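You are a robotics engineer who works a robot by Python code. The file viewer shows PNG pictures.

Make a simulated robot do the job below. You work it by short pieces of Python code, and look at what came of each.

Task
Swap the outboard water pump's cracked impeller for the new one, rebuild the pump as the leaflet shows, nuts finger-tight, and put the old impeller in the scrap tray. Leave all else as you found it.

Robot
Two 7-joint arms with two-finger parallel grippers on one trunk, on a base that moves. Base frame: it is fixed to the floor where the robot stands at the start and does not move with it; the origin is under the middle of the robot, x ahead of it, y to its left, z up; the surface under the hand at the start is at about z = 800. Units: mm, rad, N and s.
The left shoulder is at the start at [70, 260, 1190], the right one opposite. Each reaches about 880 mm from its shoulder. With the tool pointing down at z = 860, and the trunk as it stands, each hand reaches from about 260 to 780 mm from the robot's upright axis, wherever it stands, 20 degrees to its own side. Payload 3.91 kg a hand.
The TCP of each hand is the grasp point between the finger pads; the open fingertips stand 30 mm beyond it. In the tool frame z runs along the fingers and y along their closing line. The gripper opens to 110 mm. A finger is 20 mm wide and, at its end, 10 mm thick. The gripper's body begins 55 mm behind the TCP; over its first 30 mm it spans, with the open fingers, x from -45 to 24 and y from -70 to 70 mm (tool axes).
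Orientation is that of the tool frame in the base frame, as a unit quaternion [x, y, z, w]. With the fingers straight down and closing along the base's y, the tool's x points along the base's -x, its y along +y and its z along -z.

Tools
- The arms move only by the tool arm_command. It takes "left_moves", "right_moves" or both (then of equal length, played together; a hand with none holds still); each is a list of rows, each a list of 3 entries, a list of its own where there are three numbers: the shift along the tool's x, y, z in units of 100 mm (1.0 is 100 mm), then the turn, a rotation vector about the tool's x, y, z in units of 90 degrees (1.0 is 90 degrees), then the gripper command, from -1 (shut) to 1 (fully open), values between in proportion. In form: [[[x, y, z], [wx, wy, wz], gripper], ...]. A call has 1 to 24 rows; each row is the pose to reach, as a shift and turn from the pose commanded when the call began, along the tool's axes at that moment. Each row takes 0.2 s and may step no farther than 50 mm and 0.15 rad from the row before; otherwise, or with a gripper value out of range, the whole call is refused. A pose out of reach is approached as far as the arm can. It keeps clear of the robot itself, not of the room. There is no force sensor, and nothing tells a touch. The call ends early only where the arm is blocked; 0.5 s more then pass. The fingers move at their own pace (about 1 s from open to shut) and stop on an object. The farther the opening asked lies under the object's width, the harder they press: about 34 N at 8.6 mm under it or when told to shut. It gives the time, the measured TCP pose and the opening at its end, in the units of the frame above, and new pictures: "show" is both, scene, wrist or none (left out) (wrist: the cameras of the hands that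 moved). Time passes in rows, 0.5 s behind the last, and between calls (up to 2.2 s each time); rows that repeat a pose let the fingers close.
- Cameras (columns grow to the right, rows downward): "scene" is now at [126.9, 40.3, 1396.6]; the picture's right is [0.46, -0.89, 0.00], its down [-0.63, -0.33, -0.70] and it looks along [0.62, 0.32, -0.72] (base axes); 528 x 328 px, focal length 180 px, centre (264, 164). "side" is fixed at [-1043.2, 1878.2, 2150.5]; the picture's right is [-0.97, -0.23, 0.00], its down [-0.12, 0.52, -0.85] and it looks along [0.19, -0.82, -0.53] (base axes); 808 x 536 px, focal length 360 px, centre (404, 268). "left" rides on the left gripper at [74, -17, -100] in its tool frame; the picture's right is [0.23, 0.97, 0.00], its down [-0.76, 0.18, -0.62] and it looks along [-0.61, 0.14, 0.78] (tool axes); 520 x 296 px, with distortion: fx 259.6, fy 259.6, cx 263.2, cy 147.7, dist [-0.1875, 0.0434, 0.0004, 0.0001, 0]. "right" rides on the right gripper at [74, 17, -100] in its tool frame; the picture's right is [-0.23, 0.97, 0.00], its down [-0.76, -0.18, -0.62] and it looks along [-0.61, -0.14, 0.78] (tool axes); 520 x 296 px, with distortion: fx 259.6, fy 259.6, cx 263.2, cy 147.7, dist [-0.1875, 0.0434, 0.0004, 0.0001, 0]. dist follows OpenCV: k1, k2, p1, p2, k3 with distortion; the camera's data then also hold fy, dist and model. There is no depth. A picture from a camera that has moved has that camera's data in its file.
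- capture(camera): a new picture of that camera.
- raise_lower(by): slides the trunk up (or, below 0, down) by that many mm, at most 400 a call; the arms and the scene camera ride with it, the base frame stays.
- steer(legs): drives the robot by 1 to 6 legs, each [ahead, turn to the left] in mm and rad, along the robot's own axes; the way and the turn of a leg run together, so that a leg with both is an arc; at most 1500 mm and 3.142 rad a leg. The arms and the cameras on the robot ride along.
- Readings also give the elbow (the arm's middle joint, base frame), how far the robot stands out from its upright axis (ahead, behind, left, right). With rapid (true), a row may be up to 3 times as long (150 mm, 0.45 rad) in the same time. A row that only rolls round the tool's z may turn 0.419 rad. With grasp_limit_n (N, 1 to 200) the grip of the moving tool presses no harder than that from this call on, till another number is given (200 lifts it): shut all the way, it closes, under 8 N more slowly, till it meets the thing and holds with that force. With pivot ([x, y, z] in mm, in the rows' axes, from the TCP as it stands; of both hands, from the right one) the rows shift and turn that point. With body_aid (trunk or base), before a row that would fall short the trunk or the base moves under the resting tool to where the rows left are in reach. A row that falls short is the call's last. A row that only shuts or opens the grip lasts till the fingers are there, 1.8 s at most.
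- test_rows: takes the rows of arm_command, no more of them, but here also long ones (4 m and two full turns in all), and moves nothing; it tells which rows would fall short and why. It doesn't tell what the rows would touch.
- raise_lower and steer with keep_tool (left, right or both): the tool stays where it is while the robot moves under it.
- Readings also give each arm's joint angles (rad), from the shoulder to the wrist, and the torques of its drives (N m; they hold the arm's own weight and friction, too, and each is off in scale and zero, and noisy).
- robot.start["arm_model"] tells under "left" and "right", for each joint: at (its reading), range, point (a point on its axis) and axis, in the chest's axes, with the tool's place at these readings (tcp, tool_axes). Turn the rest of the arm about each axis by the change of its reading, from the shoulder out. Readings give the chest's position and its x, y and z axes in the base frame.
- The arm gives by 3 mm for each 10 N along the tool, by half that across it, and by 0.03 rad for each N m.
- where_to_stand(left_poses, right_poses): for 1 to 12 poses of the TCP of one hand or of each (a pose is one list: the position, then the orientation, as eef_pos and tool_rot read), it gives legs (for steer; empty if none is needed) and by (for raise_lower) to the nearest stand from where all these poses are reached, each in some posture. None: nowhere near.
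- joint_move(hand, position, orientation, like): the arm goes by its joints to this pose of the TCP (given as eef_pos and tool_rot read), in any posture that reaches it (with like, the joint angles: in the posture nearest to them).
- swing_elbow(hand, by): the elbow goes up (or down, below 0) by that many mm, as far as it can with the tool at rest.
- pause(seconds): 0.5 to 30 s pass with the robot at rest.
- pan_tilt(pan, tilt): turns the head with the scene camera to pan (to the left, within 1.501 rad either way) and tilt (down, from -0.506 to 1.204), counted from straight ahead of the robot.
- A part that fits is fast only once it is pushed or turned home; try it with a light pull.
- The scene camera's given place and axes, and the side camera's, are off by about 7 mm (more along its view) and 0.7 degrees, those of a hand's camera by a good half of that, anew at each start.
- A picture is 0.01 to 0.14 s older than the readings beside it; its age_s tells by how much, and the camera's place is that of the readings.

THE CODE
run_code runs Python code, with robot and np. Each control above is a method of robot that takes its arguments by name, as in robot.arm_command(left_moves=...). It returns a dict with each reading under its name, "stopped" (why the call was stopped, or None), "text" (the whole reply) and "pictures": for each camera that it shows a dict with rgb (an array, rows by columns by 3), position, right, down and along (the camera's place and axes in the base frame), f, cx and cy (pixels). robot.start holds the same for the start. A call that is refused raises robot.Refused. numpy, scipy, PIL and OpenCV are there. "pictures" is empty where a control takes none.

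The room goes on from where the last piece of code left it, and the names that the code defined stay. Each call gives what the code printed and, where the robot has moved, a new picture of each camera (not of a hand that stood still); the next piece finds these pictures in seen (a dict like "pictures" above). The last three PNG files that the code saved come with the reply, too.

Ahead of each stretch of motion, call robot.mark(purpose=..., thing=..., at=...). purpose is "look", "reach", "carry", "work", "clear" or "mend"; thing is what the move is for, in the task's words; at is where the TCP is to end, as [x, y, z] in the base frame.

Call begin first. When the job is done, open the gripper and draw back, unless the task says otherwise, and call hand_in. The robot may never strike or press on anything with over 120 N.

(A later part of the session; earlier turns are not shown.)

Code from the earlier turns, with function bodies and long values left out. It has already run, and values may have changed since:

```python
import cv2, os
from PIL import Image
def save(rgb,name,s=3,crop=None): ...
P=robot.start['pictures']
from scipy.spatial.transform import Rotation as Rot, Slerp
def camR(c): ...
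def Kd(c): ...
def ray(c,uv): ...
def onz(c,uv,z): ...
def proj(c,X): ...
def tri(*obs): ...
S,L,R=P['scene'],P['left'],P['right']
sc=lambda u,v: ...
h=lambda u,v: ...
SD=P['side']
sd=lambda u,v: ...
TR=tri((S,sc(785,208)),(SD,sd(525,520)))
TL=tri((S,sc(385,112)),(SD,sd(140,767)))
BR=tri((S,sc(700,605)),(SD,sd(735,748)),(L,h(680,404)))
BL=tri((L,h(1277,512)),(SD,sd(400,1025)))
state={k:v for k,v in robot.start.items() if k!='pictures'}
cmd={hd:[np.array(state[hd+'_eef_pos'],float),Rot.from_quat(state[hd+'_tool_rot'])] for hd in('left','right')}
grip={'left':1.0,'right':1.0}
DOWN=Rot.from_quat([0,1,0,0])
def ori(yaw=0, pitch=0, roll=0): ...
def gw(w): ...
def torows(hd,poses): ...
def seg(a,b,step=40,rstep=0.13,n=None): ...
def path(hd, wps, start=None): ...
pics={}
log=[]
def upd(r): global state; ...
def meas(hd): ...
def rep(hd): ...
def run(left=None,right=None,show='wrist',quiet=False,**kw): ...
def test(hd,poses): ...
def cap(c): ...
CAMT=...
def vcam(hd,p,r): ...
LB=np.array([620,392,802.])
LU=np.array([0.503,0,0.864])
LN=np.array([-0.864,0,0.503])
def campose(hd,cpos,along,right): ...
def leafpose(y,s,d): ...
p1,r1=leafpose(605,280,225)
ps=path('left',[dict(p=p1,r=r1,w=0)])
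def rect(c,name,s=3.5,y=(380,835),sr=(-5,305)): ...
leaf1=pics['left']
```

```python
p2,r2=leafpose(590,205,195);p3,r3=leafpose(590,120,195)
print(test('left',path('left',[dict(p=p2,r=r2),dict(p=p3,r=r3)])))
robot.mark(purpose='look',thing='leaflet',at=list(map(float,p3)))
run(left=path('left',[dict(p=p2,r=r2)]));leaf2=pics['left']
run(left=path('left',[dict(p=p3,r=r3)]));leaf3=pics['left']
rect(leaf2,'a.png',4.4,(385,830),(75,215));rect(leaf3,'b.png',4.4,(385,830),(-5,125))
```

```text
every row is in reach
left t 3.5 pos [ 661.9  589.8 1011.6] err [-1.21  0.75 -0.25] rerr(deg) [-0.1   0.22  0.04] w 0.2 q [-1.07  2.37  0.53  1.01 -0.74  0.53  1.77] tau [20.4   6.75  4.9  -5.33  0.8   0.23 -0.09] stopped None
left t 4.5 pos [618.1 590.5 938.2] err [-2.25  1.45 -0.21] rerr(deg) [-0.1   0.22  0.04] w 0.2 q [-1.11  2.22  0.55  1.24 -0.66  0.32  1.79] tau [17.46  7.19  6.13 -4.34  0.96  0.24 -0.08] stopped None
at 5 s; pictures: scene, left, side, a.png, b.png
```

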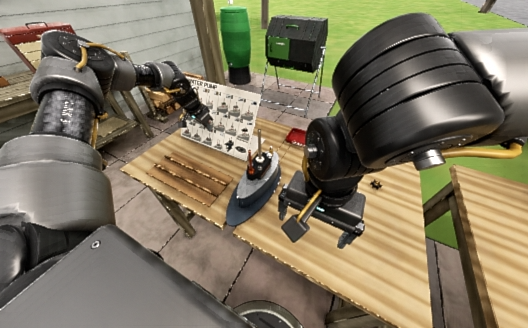

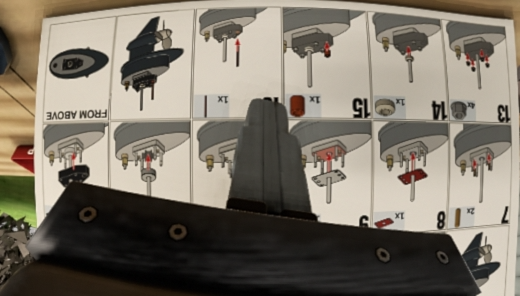

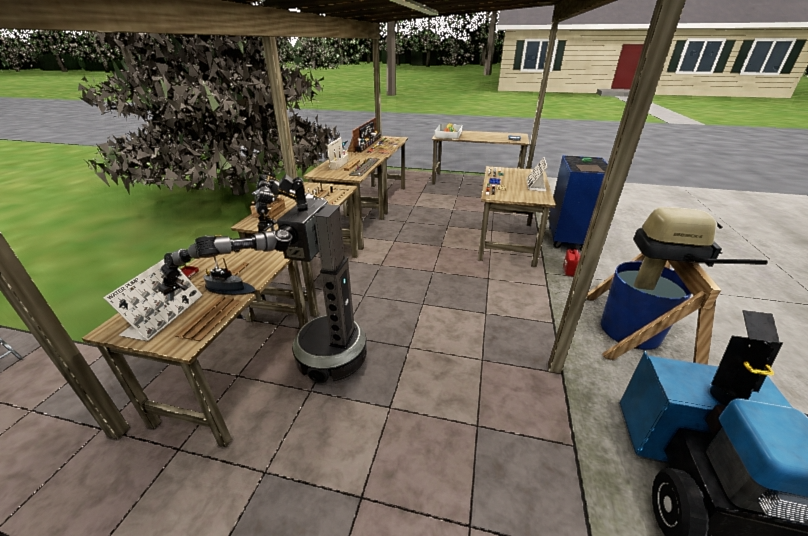

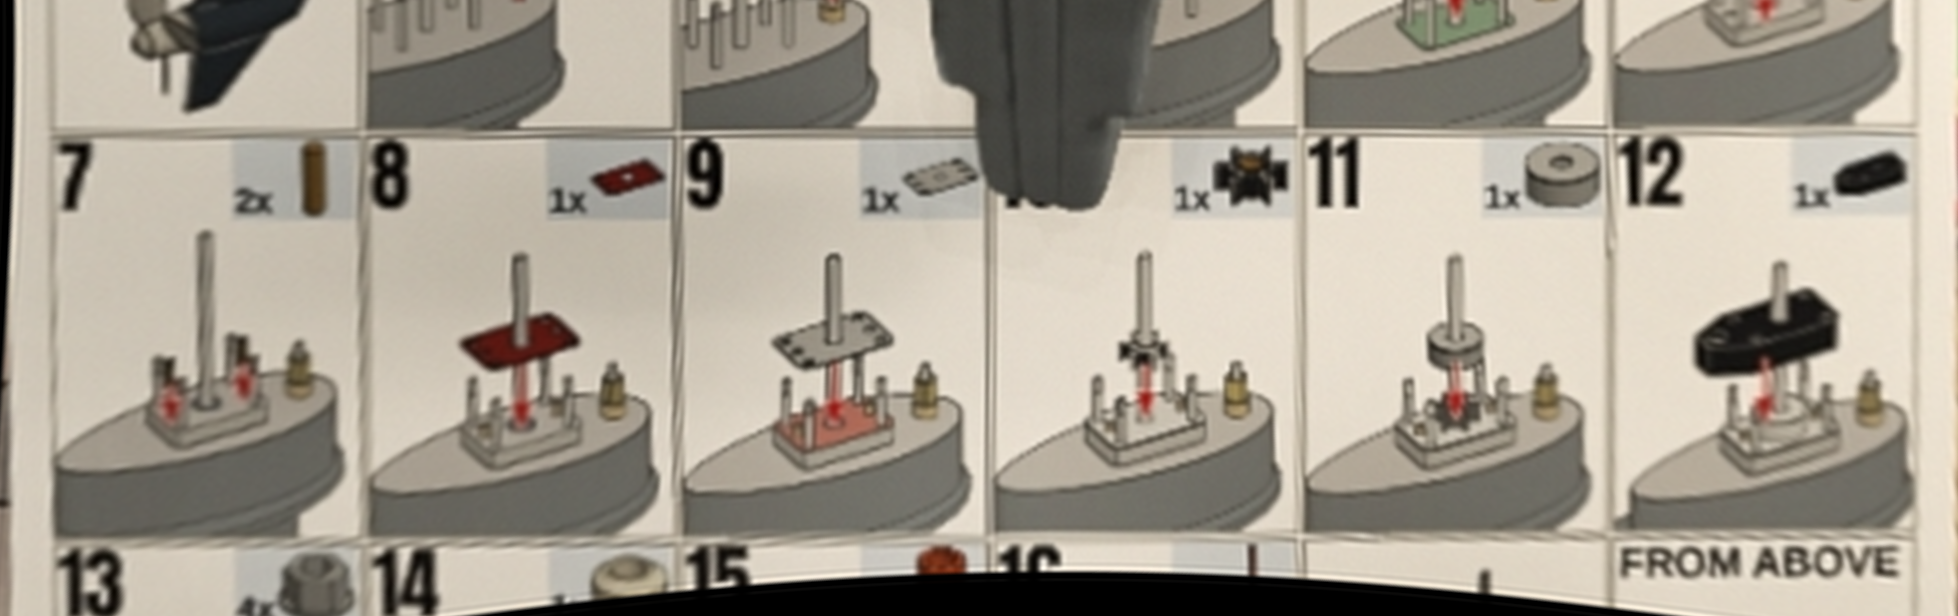

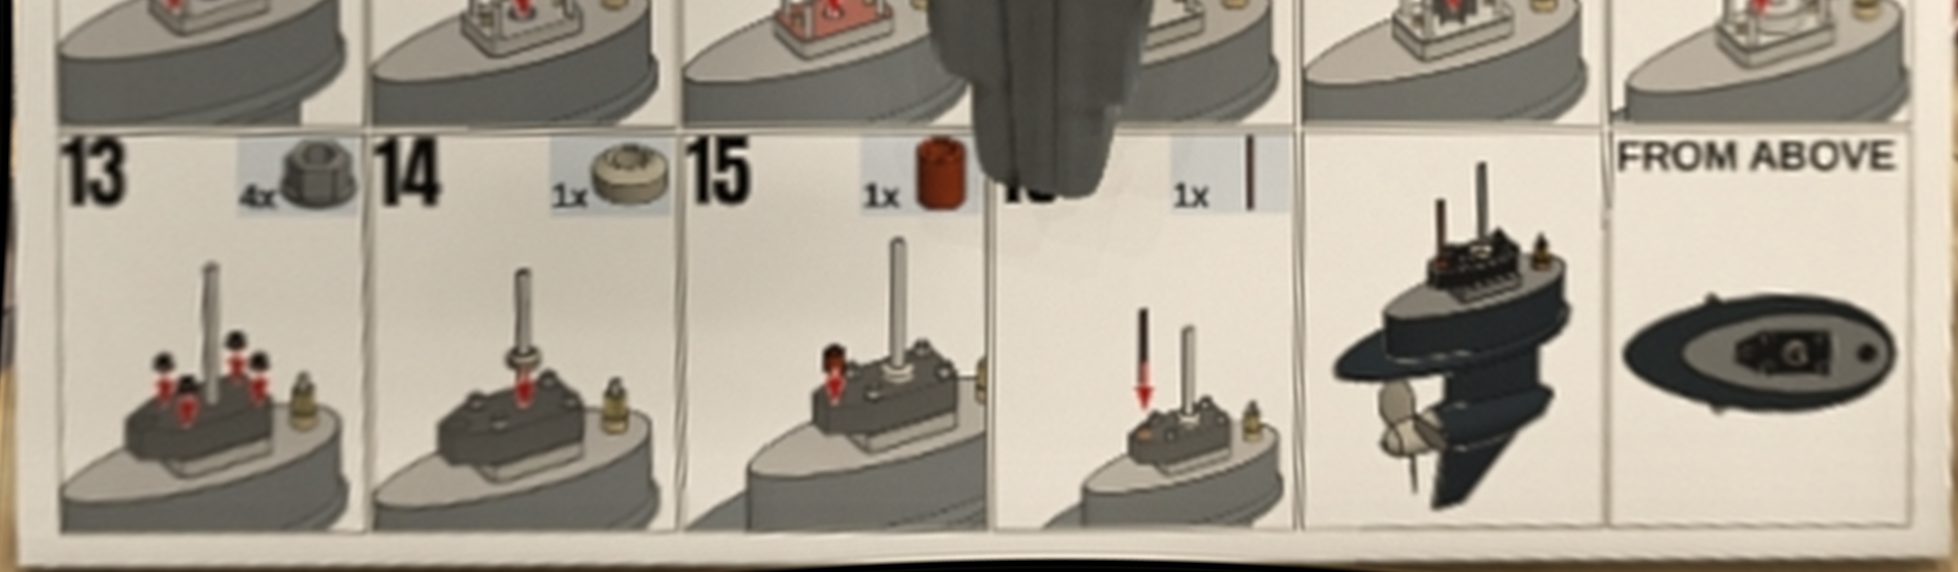

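```python
AM=robot.start['arm_model']
def chest():
    return np.array(state['chest position'],float),np.array(state['chest axes'],float).T
def fk(hd,q,full=False,ch=None):
    m=AM[hd];Rm=np.eye(3);t=np.zeros(3);pts=[];axs=[]
    for i in range(7):
        a=np.array(m['axis'][i]);a=a/np.linalg.norm(a);p=np.array(m['point'][i])
        pts.append(Rm@p+t);axs.append(Rm@a)
        Ri=Rot.from_rotvec(a*(q[i]-m['at'][i])).as_matrix()
        t=Rm@(p-Ri@p)+t;Rm=Rm@Ri
    c,C=ch or chest()
    pos=C@(Rm@np.array(m['tcp'])+t)+c;Rt=C@Rm@np.array(m['tool_axes']).T
    if full: return pos,Rt,np.array(pts)@C.T+c,np.array(axs)@C.T
    return pos,Rt
def ik(hd,p,r,q0,ch=None,it=60,center=0.0):
    q=np.array(q0,float);lim=np.array(AM[hd]['range']);Rd=r.as_matrix()
    for k in range(it):
        pos,Rt,pts,axs=fk(hd,q,True,ch)
        e=np.r_[(p-pos)/300,Rot.from_matrix(Rd@Rt.T).as_rotvec()]
        J=np.vstack([np.cross(axs,pos-pts).T/300,axs.T])
        if np.linalg.norm(e)<1e-4 and (center==0 or k>10): break
        mid=lim.mean(1);half=(lim[:,1]-lim[:,0])/2;u=(q-mid)/half
        W=np.ones(7)
        for _ in range(3):
            Jw=J*W;Ji=Jw.T@np.linalg.inv(Jw@Jw.T+1e-4*np.eye(6))
            dq=W*(Ji@e+(np.eye(7)-Ji@Jw)@(-center*u**5))
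            bad=((q+dq>lim[:,1])|(q+dq<lim[:,0]))&(W>0)&(np.abs(u)>0.995)
            if not bad.any(): break
            W[bad]=0
        dq*=min(1,0.3/(np.abs(dq).max()+1e-9));q=np.clip(q+dq,lim[:,0],lim[:,1])
    pos,Rt=fk(hd,q,ch=ch)
    return q,np.linalg.norm(p-pos),np.linalg.norm(Rot.from_matrix(Rd@Rt.T).as_rotvec())
print(fk('left',state['left_joint angles']),meas('left')[0])
pA=np.array([535,375,985.]);rA=ori(-90,32)
c=vcam('left',pA,rA);print(c['position'],proj(c,[[535,275,915],[535,275,1068],[483,277,930],[647,277,915],[535,275,870]]))
ps=path('left',[dict(p=[560,520,1000],r=ori(-45,26),w=60),dict(p=pA,r=rA,w=110)])
print(len(ps),test('left',ps))
```

```text
(array([616.58, 590.35, 938.18]), array([[-0.91,  0.21,  0.36],
       [ 0.23,  0.97,  0.  ],
       [-0.35,  0.08, -0.93]])) [618.1 590.5 938.2]
[ 518.5   492.2  1030.08] [[250.87 110.1 ]
 [224.46 284.76]
 [192.34 112.77]
 [359.23 132.01]
 [257.16  71.46]]
12 every row is in reach
at 5 s; pictures: scene, side
```

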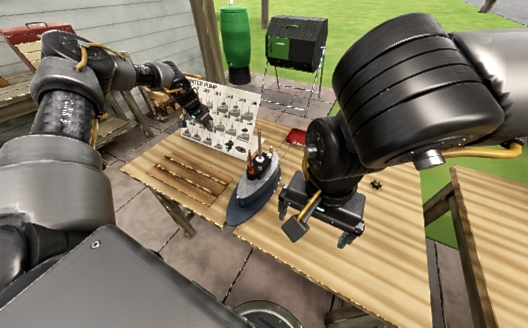

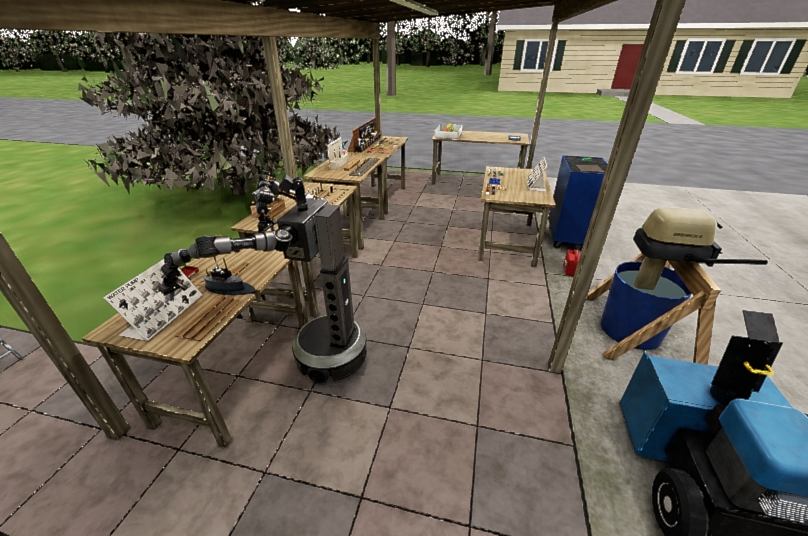

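```python
pA=np.array([550,345,960.]);rA=ori(-90,32)
ps=path('left',[dict(p=[565,490,985],r=ori(-48,26),w=60),dict(p=pA,r=rA,w=110)])
robot.mark(purpose='look',thing='water pump',at=list(map(float,pA)))
run(left=ps,show='both');vA=pics['left']
def up(c,name,s=4,crop=None,gamma=1.0,flip=False):
    a=np.asarray(c['rgb']).astype(float)/255;a=(a**gamma*255).astype(np.uint8)
    im=Image.fromarray(a)
    if crop: im=im.crop(crop)
    im=im.resize((int(im.width*s),int(im.height*s)),Image.BICUBIC)
    if flip: im=im.rotate(180)
    im.save(name)
up(vA,'a.png',6,(130,30,390,220),0.7)
```

```text
left t 7.2 pos [547.4 343.8 959.1] err [-2.6 -1.2 -0.9] rerr(deg) [-0.36 -0.16  0.04] w 109.6 q [-1.03  2.33  0.53  1.63 -0.44  0.7   0.98] tau [17.61  5.2   6.84 -3.23  1.18  0.7  -0.07] stopped None
at 7 s; pictures: scene, left, side, a.png
```

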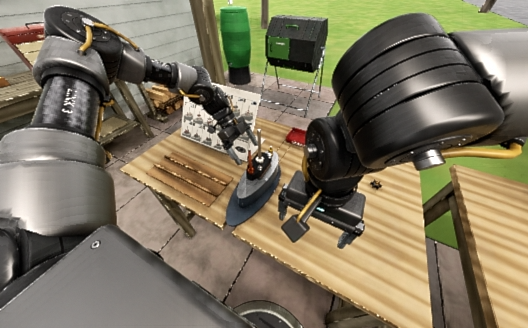

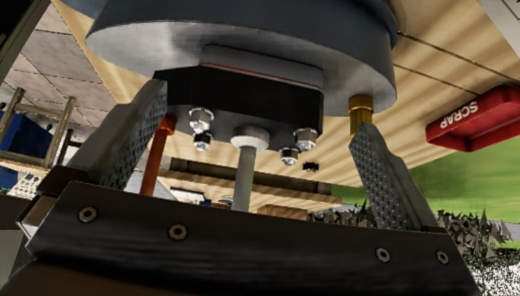

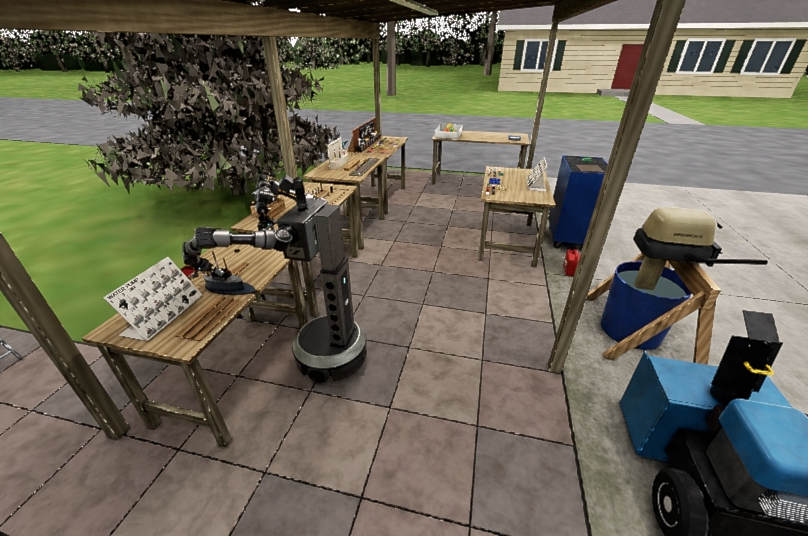

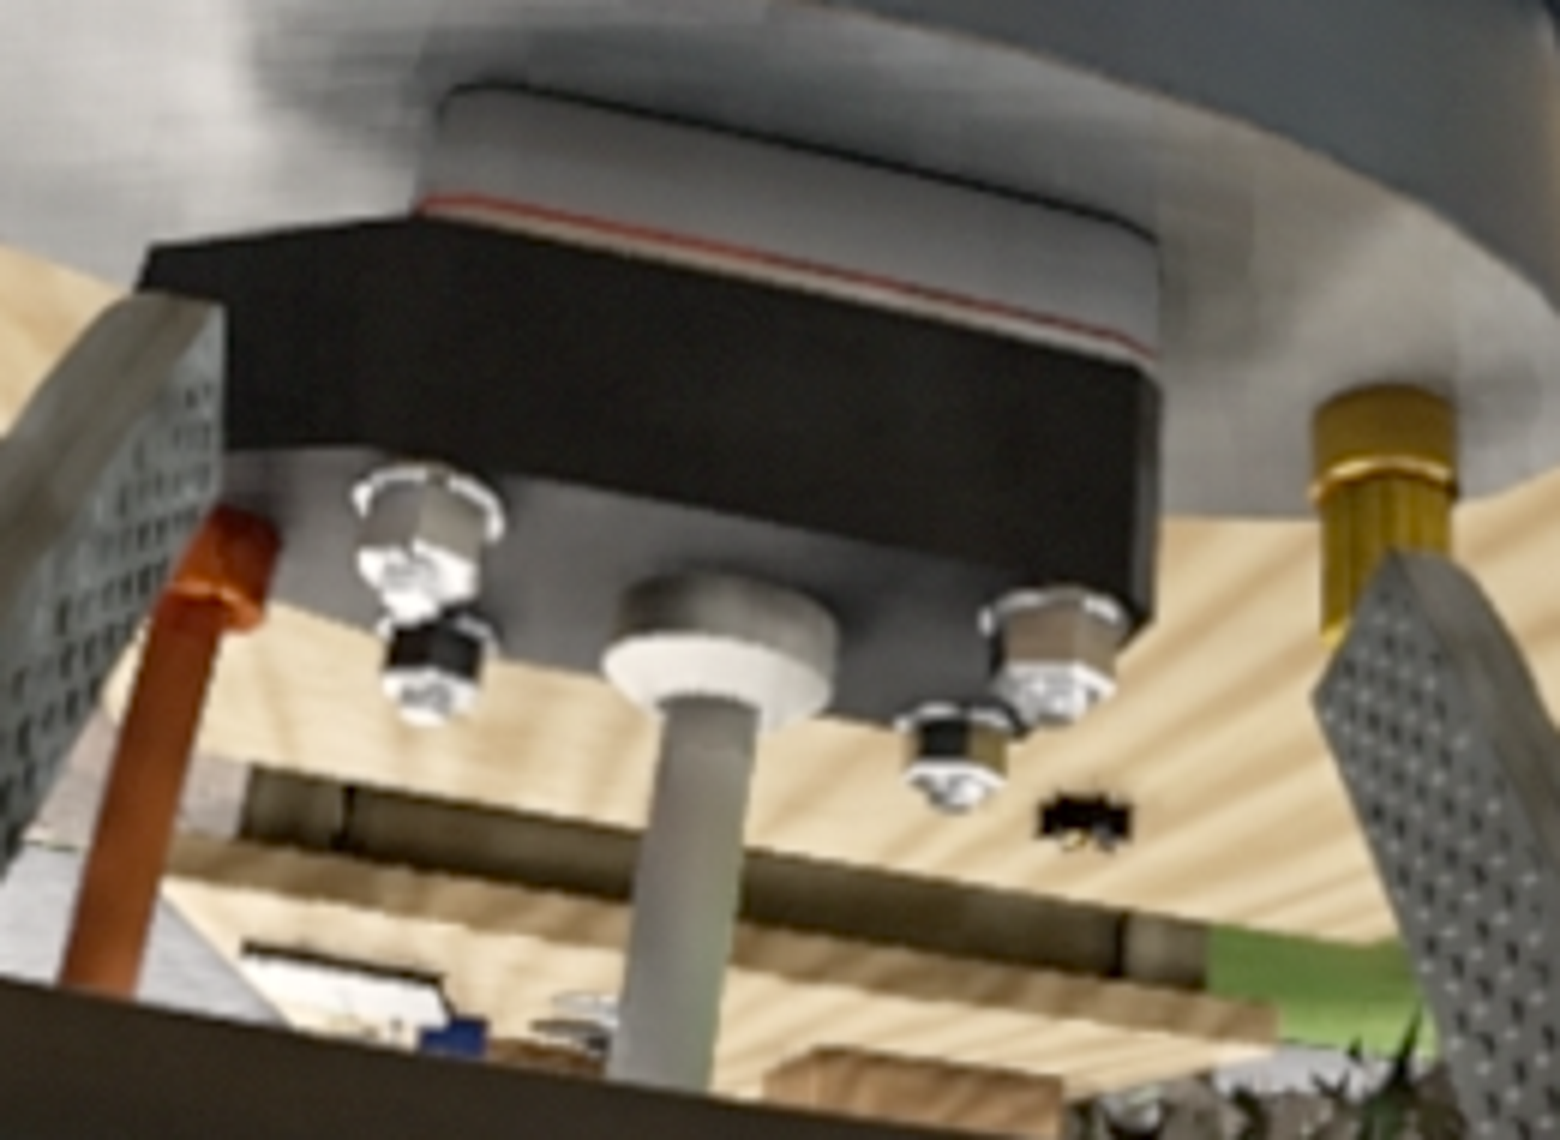

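```python
def ony(c,uv,y):
    o,v=ray(c,uv);return o+v*(y-o[1])/v[1]
A=lambda u,v:(130+u/6-0.42,30+v/6-0.42)
for n,p in dict(ringtop=(718,680),shaft=(662,1085),gromtop=(212,592),tube=(100,990),brass=(1385,490),brassbase=(1385,425)).items():
    print(n,ony(vA,A(*p),277))
for z in(922,926,930):
    print(z,[onz(vA,A(*p),z) for p in[(420,572),(432,688),(1055,688),(953,778)]])
print('imp',tri((S,sc(1478,748)),(SD,sd(942,485)),(vA,A(1085,820))))
for n,p in dict(basebot=(480,85),gasket=(460,200),housbot=(430,222),houstop=(390,447),housbotfar=(1135,372),houstopfar=(1130,600)).items():
    print(n,ony(vA,A(*p),308))
print('tray',[onz(vA,p,800) for p in[(430,143),(468,152)]],[onz(vA,p,825) for p in[(425,127),(498,88)]])
up(vA,'a.png',3,None,0.8,True)
```

```text
ringtop [546.43 277.   936.61]
shaft [546.71 277.   986.97]
gromtop [482.99 277.   937.01]
tube [481.61 277.   986.74]
brass [640.39 277.   887.95]
brassbase [640.82 277.   876.59]
922 [array([505.3 , 258.85, 922.  ]), array([505.58, 210.16, 922.  ]), array([596.34, 259.42, 922.  ]), array([595.22, 211.13, 922.  ])]
926 [array([506.47, 268.53, 926.  ]), array([506.74, 222.19, 926.  ]), array([593.1 , 269.08, 926.  ]), array([592.04, 223.12, 926.  ])]
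930 [array([507.63, 278.21, 930.  ]), array([507.89, 234.23, 930.  ]), array([589.86, 278.73, 930.  ]), array([588.86, 235.11, 930.  ])]
imp (array([ 752.95, -161.5 ,  802.08]), [1.24, 3.77, 4.88])
basebot [504.36 308.   878.52]
gasket [505.7  308.   895.74]
housbot [503.04 308.   899.53]
houstop [505.1  308.   928.75]
housbotfar [587.79 308.   899.62]
houstopfar [588.27 308.   929.85]
tray [array([911.34,  91.92, 800.  ]), array([1018.91,   94.14,  800.  ])] [array([812.25, 181.02, 825.  ]), array([814.92, 301.9 , 825.  ])]
at 7 s; pictures: a.png
```

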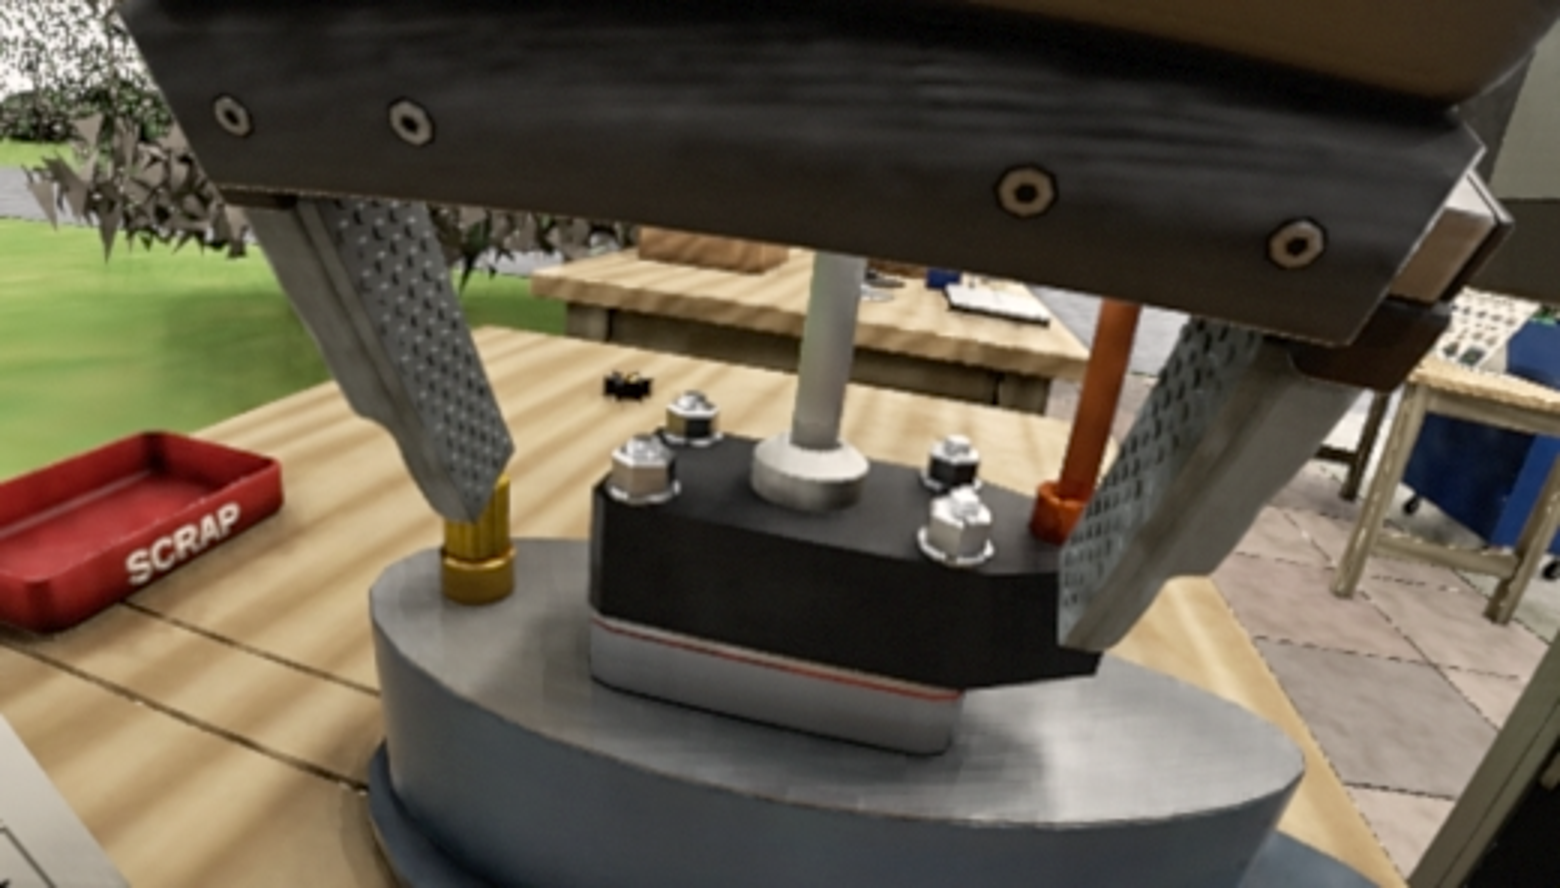

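```python
for c in(leaf1,leaf2,leaf3,vA,P['left']):
    if 'tp' in c: print(c['tr'].inv().apply(c['position']-c['tp']), np.degrees(Rot.from_matrix(c['tr'].inv().as_matrix()@camR(c)@CAMT['left'][1]).as_rotvec()))
SH=np.array([546.5,276.])
NUT={'NL':SH+[-37,20],'NR':SH+[-37,-20],'FL':SH+[37,20],'FR':SH+[37,-20]}
def lean(phi,al): return ori(phi-180,al)
rng=np.random.default_rng(0)
def scan(hd,xy,z,al,phis,ch=None,ntry=8):
    lim=np.array(AM[hd]['range']);out={}
    for phi in phis:
        r=lean(phi,al);p=np.r_[xy,z]-r.apply([0,0,28]);sol=[]
        for k in range(ntry):
            q0=np.array(AM[hd]['at'])+rng.normal(0,0.3,7)*(k>0);q0[6]=[-2,2,0][k%3]
            q,ep,er=ik(hd,p,r,np.clip(q0,lim[:,0],lim[:,1]),ch,it=40,center=0.1)
            if ep<1 and er<0.01: sol.append(q)
        out[phi]=sol
    return out
for hd in('left','right'):
  for n in NUT:
    o=np.degrees(np.arctan2(*(NUT[n]-SH)[::-1]))
    res=scan(hd,NUT[n],932,25,[round(o+d) for d in(-75,-50,-25,0,25,50,75)],ntry=3)
    print(hd,n)
    for k,v in res.items(): print('   ',k,[q for q in v[:2]], fk(hd,v[0],True)[2][3].round() if v else '')
```

```text
[  74.84  -18.33 -101.08] [-0.08 -0.    0.09]
[  74.87  -17.88 -101.32] [-0.11 -0.09 -0.06]
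[ 75.59 -17.74 -99.32] [-0.11 -0.08 -0.02]
[  72.89  -17.79 -100.22] [-0.11  0.15  0.04]
left NL
    77 [array([-1.09,  2.35,  0.76,  1.75, -0.76,  0.58,  0.79]), array([-0.99,  2.43,  0.53,  1.77, -0.53,  0.62,  0.87])] [ 328.  515. 1301.]
    102 [array([-0.96,  2.31,  0.59,  1.93, -0.54,  0.35,  1.29]), array([-0.96,  2.31,  0.59,  1.93, -0.54,  0.35,  1.29])] [ 304.  528. 1321.]
    127 [array([-0.9 ,  2.32,  0.51,  2.08, -0.48,  0.08,  1.76]), array([-0.99,  2.23,  0.7 ,  2.07, -0.63,  0.06,  1.73])] [ 295.  528. 1336.]
    152 [array([-0.94,  2.32,  0.63,  2.19, -0.64, -0.19,  2.27]), array([-0.99,  2.28,  0.73,  2.19, -0.72, -0.2 ,  2.26])] [ 304.  524. 1330.]
    177 [array([-0.93,  2.51,  0.6 ,  2.25, -0.74, -0.34,  2.9 ]), array([-1.02,  2.42,  0.78,  2.25, -0.91, -0.35,  2.89])] [ 337.  470. 1358.]
    202 [array([-1.09,  2.57,  0.9 ,  2.23, -1.18, -0.33, -2.77])] [ 372.  446. 1324.]
    227 [] 
left NR
    -227 [array([-1.01,  2.34,  0.72,  2.14, -0.62, -0.06,  1.96]), array([-1.01,  2.34,  0.72,  2.14, -0.61, -0.06,  1.96])] [ 317.  518. 1318.]
    -202 [array([-1.02,  2.43,  0.76,  2.23, -0.75, -0.28,  2.54]), array([-0.99,  2.46,  0.7 ,  2.23, -0.7 , -0.28,  2.54])] [ 337.  490. 1329.]
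    -177 [] 
    -152 [] 
    -127 [] 
    -102 [] 
    -77 [] 
left FL
    -47 [] 
    -22 [] 
    3 [] 
    28 [] 
    53 [] 
    78 [array([-1.14,  2.52,  0.69,  1.44, -0.66,  0.77,  0.77]), array([-1.13,  2.53,  0.66,  1.44, -0.63,  0.77,  0.78])] [ 370.  463. 1300.]
    103 [array([-1.09,  2.42,  0.68,  1.63, -0.56,  0.5 ,  1.25]), array([-1.1 ,  2.41,  0.72,  1.63, -0.6 ,  0.49,  1.23])] [ 343.  495. 1306.]
left FR
    -103 [] 
    -78 [] 
    -53 [] 
    -28 [] 
    -3 [] 
    22 [] 
    47 [] 
right NL
    77 [] 
    102 [] 
    127 [] 
    152 [] 
    177 [] 
    202 [] 
    227 [] 
right NR
    -227 [] 
    -202 [] 
    -177 [] 
    -152 [] 
    -127 [] 
    -102 [array([ 1.66, -0.39, -1.7 ,  1.03, -1.03,  0.12,  1.69]), array([ 1.63, -0.39, -1.64,  1.01, -1.09,  0.07,  1.64])] [ 407.  -88. 1217.]
    -77 [] 
right FL
    -47 [] 
    -22 [] 
    3 [] 
    28 [] 
    53 [] 
    78 [] 
    103 [] 
right FR
    -103 [] 
    -78 [] 
    -53 [] 
    -28 [] 
    -3 [] 
    22 [] 
    47 []
at 7 s; pictures: none, as the robot has not moved
```

```python
import time
def rodr(a,th):
    K=np.array([[0,-a[2],a[1]],[a[2],0,-a[0]],[-a[1],a[0],0]])
    return np.eye(3)+np.sin(th)[:,None,None]*K+(1-np.cos(th))[:,None,None]*(K@K)
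def fkb(hd,Q):
    m=AM[hd];N=len(Q);Rm=np.tile(np.eye(3),(N,1,1));t=np.zeros((N,3));pts=[];axs=[]
    for i in range(7):
        a=np.array(m['axis'][i]);a=a/np.linalg.norm(a);p=np.array(m['point'][i])
        pts.append(Rm@p+t);axs.append(Rm@a)
        Ri=rodr(a,Q[:,i]-m['at'][i]);t=np.einsum('nij,nj->ni',Rm,p-Ri@p)+t;Rm=Rm@Ri
    return Rm@np.array(m['tcp'])+t,Rm@np.array(m['tool_axes']).T,np.stack(pts,1),np.stack(axs,1)
def ikb(hd,Pp,Rr,Q0,it=40,mg=0.05,free7=True):
    lim=np.array(AM[hd]['range'])+[mg,-mg]
    if free7: lim[6]=[-9,9]
    Q=np.clip(Q0.copy(),lim[:,0],lim[:,1])
    for k in range(it+1):
        pos,Rt,pts,axs=fkb(hd,Q)
        e=np.concatenate([(Pp-pos)/300,Rot.from_matrix(Rr@Rt.transpose(0,2,1)).as_rotvec()],1)
        if k==it: break
        J=np.concatenate([np.cross(axs,pos[:,None]-pts)/300,axs],2).transpose(0,2,1)
        W=np.ones((len(Q),7))
        for _ in range(2):
            Jw=J*W[:,None,:];dq=np.einsum('nji,nj->ni',Jw,np.linalg.solve(Jw@Jw.transpose(0,2,1)+1e-3*np.eye(6),e[...,None])[...,0])
            W=W*~(((Q>=lim[:,1]-1e-6)&(dq>0))|((Q<=lim[:,0]+1e-6)&(dq<0)))
        dq*=np.minimum(1,0.4/(np.abs(dq).max(1)+1e-9))[:,None];Q=np.clip(Q+dq,lim[:,0],lim[:,1])
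    return Q,np.linalg.norm(e,axis=1)<0.004,pts
t0=time.time()
phis=np.arange(-45,316,15)
seeds=np.array([[-0.9,2.3,0.55,1.7,-0.6,0.4,1],[-0.3,2.3,0.2,1.2,-0.6,0.9,1],[1.8,-0.1,1.3,1.6,1,0.4,0],[1.0,0.1,0.7,1.6,0.6,0.4,0]])
print('phi ',' '.join('%4d'%p for p in phis))
for dz in(-100,-180,-260,-380):
 for x in(330,400,470,540):
  for y in(20,150,300):
    rs=[lean(p,23) for p in phis];Pp=np.array([[x,y,dz]-r.apply([0,0,28]) for r in rs]);Rr=np.array([r.as_matrix() for r in rs])
    n=len(phis);Q,ok,_=ikb('left',np.tile(Pp,(4,1)),np.tile(Rr,(4,1,1)),np.repeat(seeds,n,0),it=25)
    ok=ok.reshape(4,n)
    print(dz,x,y,''.join('#' if o else '.' for o in ok[:2].any(0)),''.join('#' if o else '.' for o in ok[2:].any(0)))
print(time.time()-t0)
```

```text
phi   -45  -30  -15    0   15   30   45   60   75   90  105  120  135  150  165  180  195  210  225  240  255  270  285  300  315
-100 330 20 ......................... .........................
-100 330 150 ......###................ .........................
-100 330 300 ..########............... ....######...............
-100 400 20 ......................... .........................
-100 400 150 .......#####............. .........................
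-100 400 300 ....#########............ ...##########............
-100 470 20 ......................... .........................
-100 470 150 ........#####............ .........................
-100 470 300 ......############....... ..##############.........
-100 540 20 ......................... .........................
-100 540 150 ...........#............. ........##...............
-100 540 300 ........#########........ ###....#########........#
-180 330 20 ......................... .........................
-180 330 150 ......##................. .........................
-180 330 300 .########................ ....#####................
-180 400 20 ......................... .........................
-180 400 150 .......####.............. .........................
-180 400 300 ...#########............. ...#########.............
-180 470 20 ......................... .........................
-180 470 150 ........#####............ .........................
-180 470 300 .....#############....... ..##############.........
-180 540 20 ......................... .........................
-180 540 150 ......................... ......###................
-180 540 300 .......##########........ .###############.........
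-260 330 20 ......................... .........................
-260 330 150 ......................... .........................
-260 330 300 ..########............... ....#####................
-260 400 20 ......................... .........................
-260 400 150 .........##.............. .........................
-260 400 300 ....#########............ ...#########.............
-260 470 20 ......................... .........................
-260 470 150 ......................... .........................
-260 470 300 ......###########........ ..##############.........
-260 540 20 ......................... .........................
-260 540 150 ......................... ....#####................
-260 540 300 ........#########........ .###############.........
-380 330 20 ......................... .........................
-380 330 150 ......................... .........................
-380 330 300 .......####.............. ...#########.............
-380 400 20 ......................... .........................
-380 400 150 ......................... .........................
-380 400 300 .........###............. ...#############.........
-380 470 20 ......................... .............#...........
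-380 470 150 ......................... .............#...........
-380 470 300 ......................... ..##############.........
-380 540 20 ......................... .............##.#........
-380 540 150 ......................... ....######...##..........
-380 540 300 ......................... .###############.........
3.0841481685638428
at 7 s; pictures: none, as the robot has not moved
```

```python
t0=time.time()
def reachmap(hd,pos,rs,ns=24,it=30):
    lim=np.array(AM[hd]['range']);n=len(rs)
    Pp=np.array([pos-r.apply([0,0,28]) for r in rs]);Rr=np.array([r.as_matrix() for r in rs])
    Q0=rng.uniform(lim[:,0],lim[:,1],(ns*n,7));Q0[:,3]=1.6
    Q,ok,pts=ikb(hd,np.tile(Pp,(ns,1)),np.tile(Rr,(ns,1,1)),Q0,it=it)
    return Q.reshape(ns,n,7),ok.reshape(ns,n),pts.reshape(ns,n,7,3)
rs=[lean(p,23) for p in phis]
for hd,sg in(('left',1),('right',-1)):
 print(hd,'phi from',phis[0],'step 15 (mirrored for right)')
 rs=[lean(sg*p,23) for p in phis]
 for dz in(-120,-260,-400):
  for x in(330,420,510):
   for y in(20,150,300,420):
    Q,ok,_=reachmap(hd,np.array([x,sg*y,dz]),rs,16)
    c1=(Q[...,1]>1.57)
    print(dz,x,y,''.join('#' if o else '.' for o in (ok&c1).any(0)),''.join('#' if o else '.' for o in (ok&~c1).any(0)))
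print(time.time()-t0)
```

```text
left phi from -45 step 15 (mirrored for right)
-120 330 20 ......................... ###########....####.#####
-120 330 150 ......##................. .###.####..........######
-120 330 300 ..########............... ##########..............#
-120 330 420 #############.........### ########.####.........###
-120 420 20 ......................... #################.#######
-120 420 150 .......######............ ##############.##.###.###
-120 420 300 ....##########........... ##############....#######
-120 420 420 ...###################... #########################
-120 510 20 ......................... ..###################....
-120 510 150 .........####............ #########################
-120 510 300 .......##########........ ################.#####.##
-120 510 420 .......#############..... #########################
-260 330 20 ......................... ##########.....#....##.##
-260 330 150 ......................... ########.............####
-260 330 300 ..###.####............... #########..............##
-260 330 420 .############..........## #############.........###
-260 420 20 ......................... #.#######################
-260 420 150 .........##.............. #############...#########
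-260 420 300 ....##########........... #############......######
-260 420 420 ######################### #########################
-260 510 20 ......................... .####################....
-260 510 150 ......................... #########################
-260 510 300 .......##########........ #########################
-260 510 420 ......#.##########.##.... #########################
-400 330 20 ......................... ###############.......###
-400 330 150 ......................... ############.....##.#####
-400 330 300 ......................... #############.......#####
-400 330 420 ......##########......... #########################
-400 420 20 ......................... #################.#######
-400 420 150 ......................... #########################
-400 420 300 ......................... #########################
-400 420 420 .........####.##......... #########################
-400 510 20 ......................... ..###################....
-400 510 150 ......................... #########################
-400 510 300 ......................... #########################
-400 510 420 ......................... #########################
right phi from -45 step 15 (mirrored for right)
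-120 330 20 ......................... ###########....##########
-120 330 150 ......###................ #########..........#####.
-120 330 300 ..########............... ##########..............#
-120 330 420 #############.........### #############.........###
-120 420 20 ......................... #########################
-120 420 150 .......######............ ####.######.##.#######.##
-120 420 300 ....##########........... ##############....#######
-120 420 420 ...###################... #########################
-120 510 20 ......................... ..###################....
-120 510 150 .........####............ #########################
-120 510 300 .......##########........ #################.#######
-120 510 420 .......#############..... #########################
-260 330 20 ......................... ##########.....#....#####
-260 330 150 ......................... ########............#####
-260 330 300 ..########............... #########..............#.
-260 330 420 #############..........## #############.........###
-260 420 20 ......................... #########################
-260 420 150 .........##.............. #####.#######...#########
-260 420 300 ....##########........... #############......######
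-260 420 420 ######################### #########################
-260 510 20 ......................... .####################....
-260 510 150 ......................... #################.##.####
-260 510 300 .......##########........ #########################
-260 510 420 ......###############.... #########################
-400 330 20 ......................... ###.###########.......###
-400 330 150 ......................... ############......###.###
-400 330 300 ......................... #############.......#.###
-400 330 420 ......##########......... #########################
-400 420 20 ......................... #########################
-400 420 150 ......................... #########################
-400 420 300 ......................... #########################
-400 420 420 .........#######......... #########################
-400 510 20 ......................... ..###############.###....
-400 510 150 ......................... #######################.#
-400 510 300 ......................... #########################
-400 510 420 ......................... #####################.###
16.151176929473877
at 7 s; pictures: none, as the robot has not moved
```

```python
def window(hd,n,base,al=25,ns=40,dphi=np.arange(-80,81,10),verbose=False):
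    bx,by,ps,cz=base;C=Rot.from_euler('z',ps,degrees=True)
    o=np.degrees(np.arctan2(*(NUT[n]-SH)[::-1]))
    rs=[C.inv()*lean(o+d,al) for d in dphi]
    pos=C.inv().apply(np.r_[NUT[n],930]-[bx,by,cz])
    Q,ok,pts=reachmap(hd,pos,rs,ns)
    j7=(Q[...,6]+np.pi)%(2*np.pi)-np.pi
    ok=ok&(Q[...,1]<1.5)&(np.abs(j7)<2.93)&(Q[...,3]>0.35)
    s=''
    for i in range(len(dphi)):
        if not ok[:,i].any(): s+='.';continue
        j=j7[ok[:,i],i];fr=ok[:,i].mean()
        s+='B' if (j.max()>2 and j.min()<-2) else ('+' if j.max()>2 else '-' if j.min()<-2 else '#')
    if verbose:
        for i in range(len(dphi)):
            k=np.where(ok[:,i])[0]
            if len(k):
                el=C.apply(pts[k,i,3])+[bx,by,cz];a,b=el[:,2].argmin(),el[:,2].argmax()
                print(round(o+dphi[i]),el[a].round(),Q[k[a],i],el[b].round(),Q[k[b],i])
    return s
t0=time.time()
for base in[(0,0,0,1190),(0,0,0,1090),(80,0,0,1190),(140,0,0,1190),(100,27,15,1190),(150,76,27,1190),(120,276,0,1190)]:
    print(base)
    for hd in('left','right'):
        print('  ',hd,[(n,window(hd,n,base,ns=24)) for n in NUT])
print(time.time()-t0)
```

```text
(0, 0, 0, 1190)
   left [('NL', '#######++++..----'), ('NR', '+++++..-----#####'), ('FL', '####....########+'), ('FR', '--########...####')]
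   right [('NL', '.................'), ('NR', '.................'), ('FL', '.................'), ('FR', '.................')]
(0, 0, 0, 1090)
   left [('NL', '#####++++++..----'), ('NR', '+++++..-----.####'), ('FL', '###.......####+++'), ('FR', '---##..#.......##')]
   right [('NL', '.................'), ('NR', '.................'), ('FL', '.................'), ('FR', '.................')]
(80, 0, 0, 1190)
   left [('NL', '#######++.......#'), ('NR', '#+.......-#######'), ('FL', '#################'), ('FR', '#.###############')]
   right [('NL', '.................'), ('NR', '..............##.'), ('FL', '.................'), ('FR', '.................')]
(140, 0, 0, 1190)
   left [('NL', '#####............'), ('NR', '.............####'), ('FL', '#################'), ('FR', '######.##########')]
   right [('NL', '.................'), ('NR', '...............#.'), ('FL', '.................'), ('FR', '.##..............')]
(100, 27, 15, 1190)
   left [('NL', '#######+++..-----'), ('NR', '++++..----#######'), ('FL', '#################'), ('FR', '-################')]
   right [('NL', '................+'), ('NR', '.......--..++++#+'), ('FL', '###..............'), ('FR', '+++########......')]
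(150, 76, 27, 1190)
   left [('NL', '######++++.-----#'), ('NR', '++++.-----##.....'), ('FL', '......###########'), ('FR', '.............####')]
   right [('NL', '............-----'), ('NR', '....##-----..++++'), ('FL', '###########......'), ('FR', '++++#############')]
(120, 276, 0, 1190)
   left [('NL', '###++++.----.####'), ('NR', '+.-----#.........'), ('FL', '################+'), ('FR', '.........########')]
   right [('NL', '.........#-----.+'), ('NR', '####-----.++++###'), ('FL', '########.........'), ('FR', '+################')]
13.207351207733154
at 7 s; pictures: none, as the robot has not moved
```

```python
def leanf(phi,al): return ori(phi,-al)   # camera on the side away from the lean
def okposes(hd,base,poses,ns=24,mg7=2.93):
    bx,by,ps,cz=base;C=Rot.from_euler('z',ps,degrees=True);lim=np.array(AM[hd]['range']);n=len(poses)
    Pp=np.array([C.inv().apply(np.array(p,float)-[bx,by,cz]) for p,r in poses]);Rr=np.array([(C.inv()*r).as_matrix() for p,r in poses])
    Q0=rng.uniform(lim[:,0],lim[:,1],(ns*n,7));Q0[:,3]=1.6;Q0[:,1]=rng.uniform(-0.3,1.2,ns*n);Q0[:,0]=rng.uniform(0.5,2.6,ns*n)
    Q,ok,pts=ikb(hd,np.tile(Pp,(ns,1)),np.tile(Rr,(ns,1,1)),Q0,it=30,mg=0.08)
    Q[:,6]=(Q[:,6]+np.pi)%(2*np.pi)-np.pi
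    ok=(ok&(Q[:,1]<1.5)&(np.abs(Q[:,6])<mg7)&(Q[:,3]>0.35)).reshape(ns,n)
    return ''.join('#' if o else '.' for o in ok.any(0))
def npose(n,d,al,flip,z=930):
    o=np.degrees(np.arctan2(*(NUT[n]-SH)[::-1]));r=(leanf if flip else lean)(o+d,al)
    return np.r_[NUT[n],z]-r.apply([0,0,28]),r
dd=np.arange(-80,81,10)
for base in[(0,0,0,1190),(50,0,0,1190),(50,0,0,1260),(80,7,10,1190),(80,7,10,1260),(110,12,12,1260),(120,20,20,1230)]:
    print(base)
    print('  L',[(n,f,okposes('left',base,[npose(n,d,24,f) for d in dd])) for n,f in(('NL',0),('NL',1),('NR',0),('NR',1),('FL',0),('FR',0))])
    print('  R imp',[okposes('right',base,[(np.r_[SH,z]-lean(p,42).apply([0,0,22]),lean(p,42)) for p in range(-180,-59,10)]) for z in(905,1075)],
      'L cup',[okposes('left',base,[(np.r_[SH,z]-lean(p,42).apply([0,0,22]),lean(p,42)) for p in range(60,181,10)]) for z in(905,1075)],
      'L tray',okposes('left',base,[(np.r_[x,250,825]-lean(160,42).apply([0,0,22]),lean(160,42)) for x in range(820,921,20)]),
      'R new',okposes('right',base,[(np.r_[753,-161,808]-lean(p,42).apply([0,0,22]),lean(p,42)) for p in range(-180,-59,10)]),
      'R tube',okposes('right',base,[(np.r_[482,276,1010],lean(p,20)) for p in range(-180,-59,10)]))
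```

```text
(0, 0, 0, 1190)
  L [('NL', 0, '###########..####'), ('NL', 1, '#################'), ('NR', 0, '#####..##########'), ('NR', 1, '#################'), ('FL', 0, '#####...#########'), ('FR', 0, '######..##...####')]
  R imp ['.....#####...', '......####...'] L cup ['#############', '############.'] L tray ##.... R new ########..... R tube .............
(50, 0, 0, 1190)
  L [('NL', 0, '###########.#####'), ('NL', 1, '#################'), ('NR', 0, '####..###########'), ('NR', 1, '#################'), ('FL', 0, '#################'), ('FR', 0, '#################')]
  R imp ['.....######..', '......######.'] L cup ['#############', '##########...'] L tray #####. R new ##########... R tube .............
(50, 0, 0, 1260)
  L [('NL', 0, '###########.#####'), ('NL', 1, '#################'), ('NR', 0, '#####.###########'), ('NR', 1, '#################'), ('FL', 0, '#################'), ('FR', 0, '#################')]
  R imp ['.....######..', '......######.'] L cup ['#############', '##########...'] L tray ####.. R new #########.... R tube .............
(80, 7, 10, 1190)
  L [('NL', 0, '###########.#####'), ('NL', 1, '#################'), ('NR', 0, '####..###########'), ('NR', 1, '#################'), ('FL', 0, '#################'), ('FR', 0, '#################')]
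  R imp ['..###########', '.....########'] L cup ['#############', '############.'] L tray ####.. R new ############# R tube .......######
(80, 7, 10, 1260)
  L [('NL', 0, '###########.#####'), ('NL', 1, '#################'), ('NR', 0, '#####.###########'), ('NR', 1, '#################'), ('FL', 0, '#################'), ('FR', 0, '#################')]
  R imp ['.############', '...##########'] L cup ['#############', '############.'] L tray ###... R new ############. R tube .......######
(110, 12, 12, 1260)
  L [('NL', 0, '###########.#####'), ('NL', 1, '#################'), ('NR', 0, '####..###########'), ('NR', 1, '#################'), ('FL', 0, '#################'), ('FR', 0, '#################')]
  R imp ['#############', '....#########'] L cup ['#############', '##########...'] L tray ####.. R new ############# R tube ......#######
(120, 20, 20, 1230)
  L [('NL', 0, '###########.#####'), ('NL', 1, '#################'), ('NR', 0, '####..###########'), ('NR', 1, '#################'), ('FL', 0, '#################'), ('FR', 0, '#################')]
  R imp ['..###########', '...##.#######'] L cup ['#############', '############.'] L tray ###... R new ############# R tube ...#..#######
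at 7 s; pictures: none, as the robot has not moved
```

```python
def details(hd,base,poses,labels,ns=60):
    bx,by,ps,cz=base;C=Rot.from_euler('z',ps,degrees=True);lim=np.array(AM[hd]['range']);n=len(poses)
    Pp=np.array([C.inv().apply(np.array(p,float)-[bx,by,cz]) for p,r in poses]);Rr=np.array([(C.inv()*r).as_matrix() for p,r in poses])
    Q0=rng.uniform(lim[:,0],lim[:,1],(ns*n,7));Q0[:,3]=1.6;Q0[:,1]=rng.uniform(-0.3,1.2,ns*n);Q0[:,0]=rng.uniform(0.0,2.6,ns*n)
    Q,ok,pts=ikb(hd,np.tile(Pp,(ns,1)),np.tile(Rr,(ns,1,1)),Q0,it=30,mg=0.03)
    Q[:,6]=(Q[:,6]+np.pi)%(2*np.pi)-np.pi
    ok=(ok&(Q[:,1]<1.5)).reshape(ns,n);Q=Q.reshape(ns,n,7);pts=pts.reshape(ns,n,7,3)
    for i in range(n):
        k=np.where(ok[:,i])[0]
        if not len(k): print(labels[i],'none');continue
        el=C.apply(pts[k,i,3])+[bx,by,cz];a,b=el[:,2].argmin(),el[:,2].argmax()
        print(labels[i],el[a].round(),Q[k[a],i],'|',el[b].round(),Q[k[b],i])
for base in[(90,8,10,1230),(110,19,20,1230)]:
    print(base)
    for hd,ph in(('right',(-190,-175,-160,-140)),('left',(160,180,190))):
        lab=[(hd,p,z) for z in(905,1075) for p in ph]
        details(hd,base,[(np.r_[SH,z]-lean(p,38).apply([0,0,22]),lean(p,38)) for _,p,z in lab],lab)
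```

```text
(90, 8, 10, 1230)
('right', -190, 905) none
('right', -175, 905) [415. -33. 989.] [ 0.75 -0.37 -1.17  1.4  -0.29 -1.84  1.55] | [ 433.  -27. 1011.] [ 0.87 -0.37 -1.49  1.36  0.66 -1.85  0.92]
('right', -160, 905) [413. -57. 968.] [ 0.69 -0.3  -1.1   1.52 -0.37 -1.73  1.34] | [ 430.  -28. 1007.] [ 0.86 -0.37 -1.57  1.37  1.27 -1.78  0.19]
('right', -140, 905) [384. -80. 935.] [ 0.56 -0.26 -1.01  1.64 -0.01 -1.58  0.58] | [ 512.  -16. 1256.] [ 1.69 -0.37 -2.03  1.57 -0.96 -0.54  2.96]
('right', -190, 1075) none
('right', -175, 1075) none
('right', -160, 1075) none
('right', -140, 1075) [ 521.  -43. 1310.] [ 1.79 -0.28 -1.5   1.6  -1.43 -0.44  2.92] | [ 446.  -28. 1435.] [ 2.25 -0.37 -2.02  1.7  -0.81 -0.13 -3.09]
('left', 160, 905) [222. 195. 875.] [ 0.17 -0.27  0.08  2.27  0.31 -1.89 -0.91] | [ 393.  522. 1305.] [ 1.88  0.58 -2.53  2.27 -0.26 -0.74  2.24]
('left', 180, 905) [190. 279. 858.] [ 0.12 -0.01 -0.18  2.31  0.01 -1.77  0.  ] | [ 450.  423. 1329.] [ 1.91  0.28 -2.54  2.31 -0.68 -0.91  3.14]
('left', 190, 905) [198. 281. 860.] [ 0.14 -0.01 -0.16  2.3  -0.39 -1.8   0.51] | [ 469.  359. 1334.] [ 1.92  0.1  -2.54  2.3  -0.92 -0.87 -2.65]
('left', 160, 1075) [ 355.  566. 1270.] [ 1.68  0.78 -1.33  2.42 -1.44 -0.3   2.68] | [ 314.  495. 1467.] [ 2.44  0.54 -2.54  2.4  -0.46 -0.37  2.6 ]
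('left', 180, 1075) [ 390.  500. 1364.] [ 1.99  0.55 -1.74  2.47 -1.44 -0.39 -2.96] | [ 344.  402. 1505.] [ 2.47  0.27 -2.53  2.44 -0.62 -0.47 -3.05]
('left', 190, 1075) [ 402.  454. 1401.] [ 2.09  0.41 -1.89  2.46 -1.43 -0.37 -2.67] | [ 352.  349. 1516.] [ 2.49  0.13 -2.54  2.43 -0.69 -0.44 -2.75]
(110, 19, 20, 1230)
('right', -190, 905) none
('right', -175, 905) none
('right', -160, 905) [405. -16. 930.] [ 0.52 -0.28 -0.76  1.71 -0.96 -1.95  1.68] | [ 531.  -21. 1029.] [ 1.01 -0.13 -1.72  1.69  1.11 -1.98  0.65]
('right', -140, 905) [399. -49. 909.] [ 0.44 -0.21 -0.7   1.84 -0.75 -1.74  1.12] | [ 523.   62. 1319.] [ 1.89 -0.37 -2.27  1.83 -0.87 -0.54 -2.89]
('right', -190, 1075) none
('right', -175, 1075) none
('right', -160, 1075) [ 504.   42. 1395.] [ 2.08 -0.32 -1.79  1.76 -1.43 -0.17 -2.63] | [ 464.   45. 1439.] [ 2.26 -0.37 -1.97  1.8  -1.16 -0.07 -2.56]
('right', -140, 1075) [ 563.   -5. 1357.] [ 1.93 -0.14 -1.64  1.9  -1.43 -0.36 -3.  ] | [ 420.   24. 1492.] [ 2.49 -0.37 -2.27  1.96 -0.56 -0.15 -2.78]
('left', 160, 905) [209. 284. 871.] [ 0.23 -0.09 -0.4   2.19  0.72 -1.86 -0.92] | [ 387.  500. 1322.] [ 1.89  0.31 -2.53  2.19 -0.2  -0.68  2.31]
('left', 180, 905) [185. 274. 864.] [ 0.16 -0.1  -0.32  2.22 -0.13 -1.74  0.09] | [ 429.  404. 1345.] [ 1.95  0.03 -2.54  2.22 -0.56 -0.83  3.12]
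('left', 190, 905) [196. 295. 867.] [ 0.21 -0.05 -0.36  2.21 -0.45 -1.79  0.6 ] | [ 442.  346. 1351.] [ 1.97 -0.13 -2.54  2.21 -0.76 -0.79 -2.74]
('left', 160, 1075) [ 345.  564. 1263.] [ 1.64  0.55 -1.3   2.32 -1.43 -0.32  2.61] | [ 303.  457. 1492.] [ 2.42  0.28 -2.53  2.31 -0.27 -0.33  2.61]
('left', 180, 1075) [ 374.  504. 1352.] [ 1.92  0.36 -1.64  2.36 -1.44 -0.4  -3.05] | [ 330.  415. 1491.] [ 2.39  0.16 -2.33  2.35 -0.68 -0.42 -3.07]
('left', 190, 1075) [ 385.  461. 1389.] [ 2.02  0.24 -1.77  2.34 -1.43 -0.37 -2.77] | [ 323.  310. 1526.] [ 2.55 -0.11 -2.54  2.34 -0.47 -0.38 -2.79]
at 7 s; pictures: none, as the robot has not moved
```

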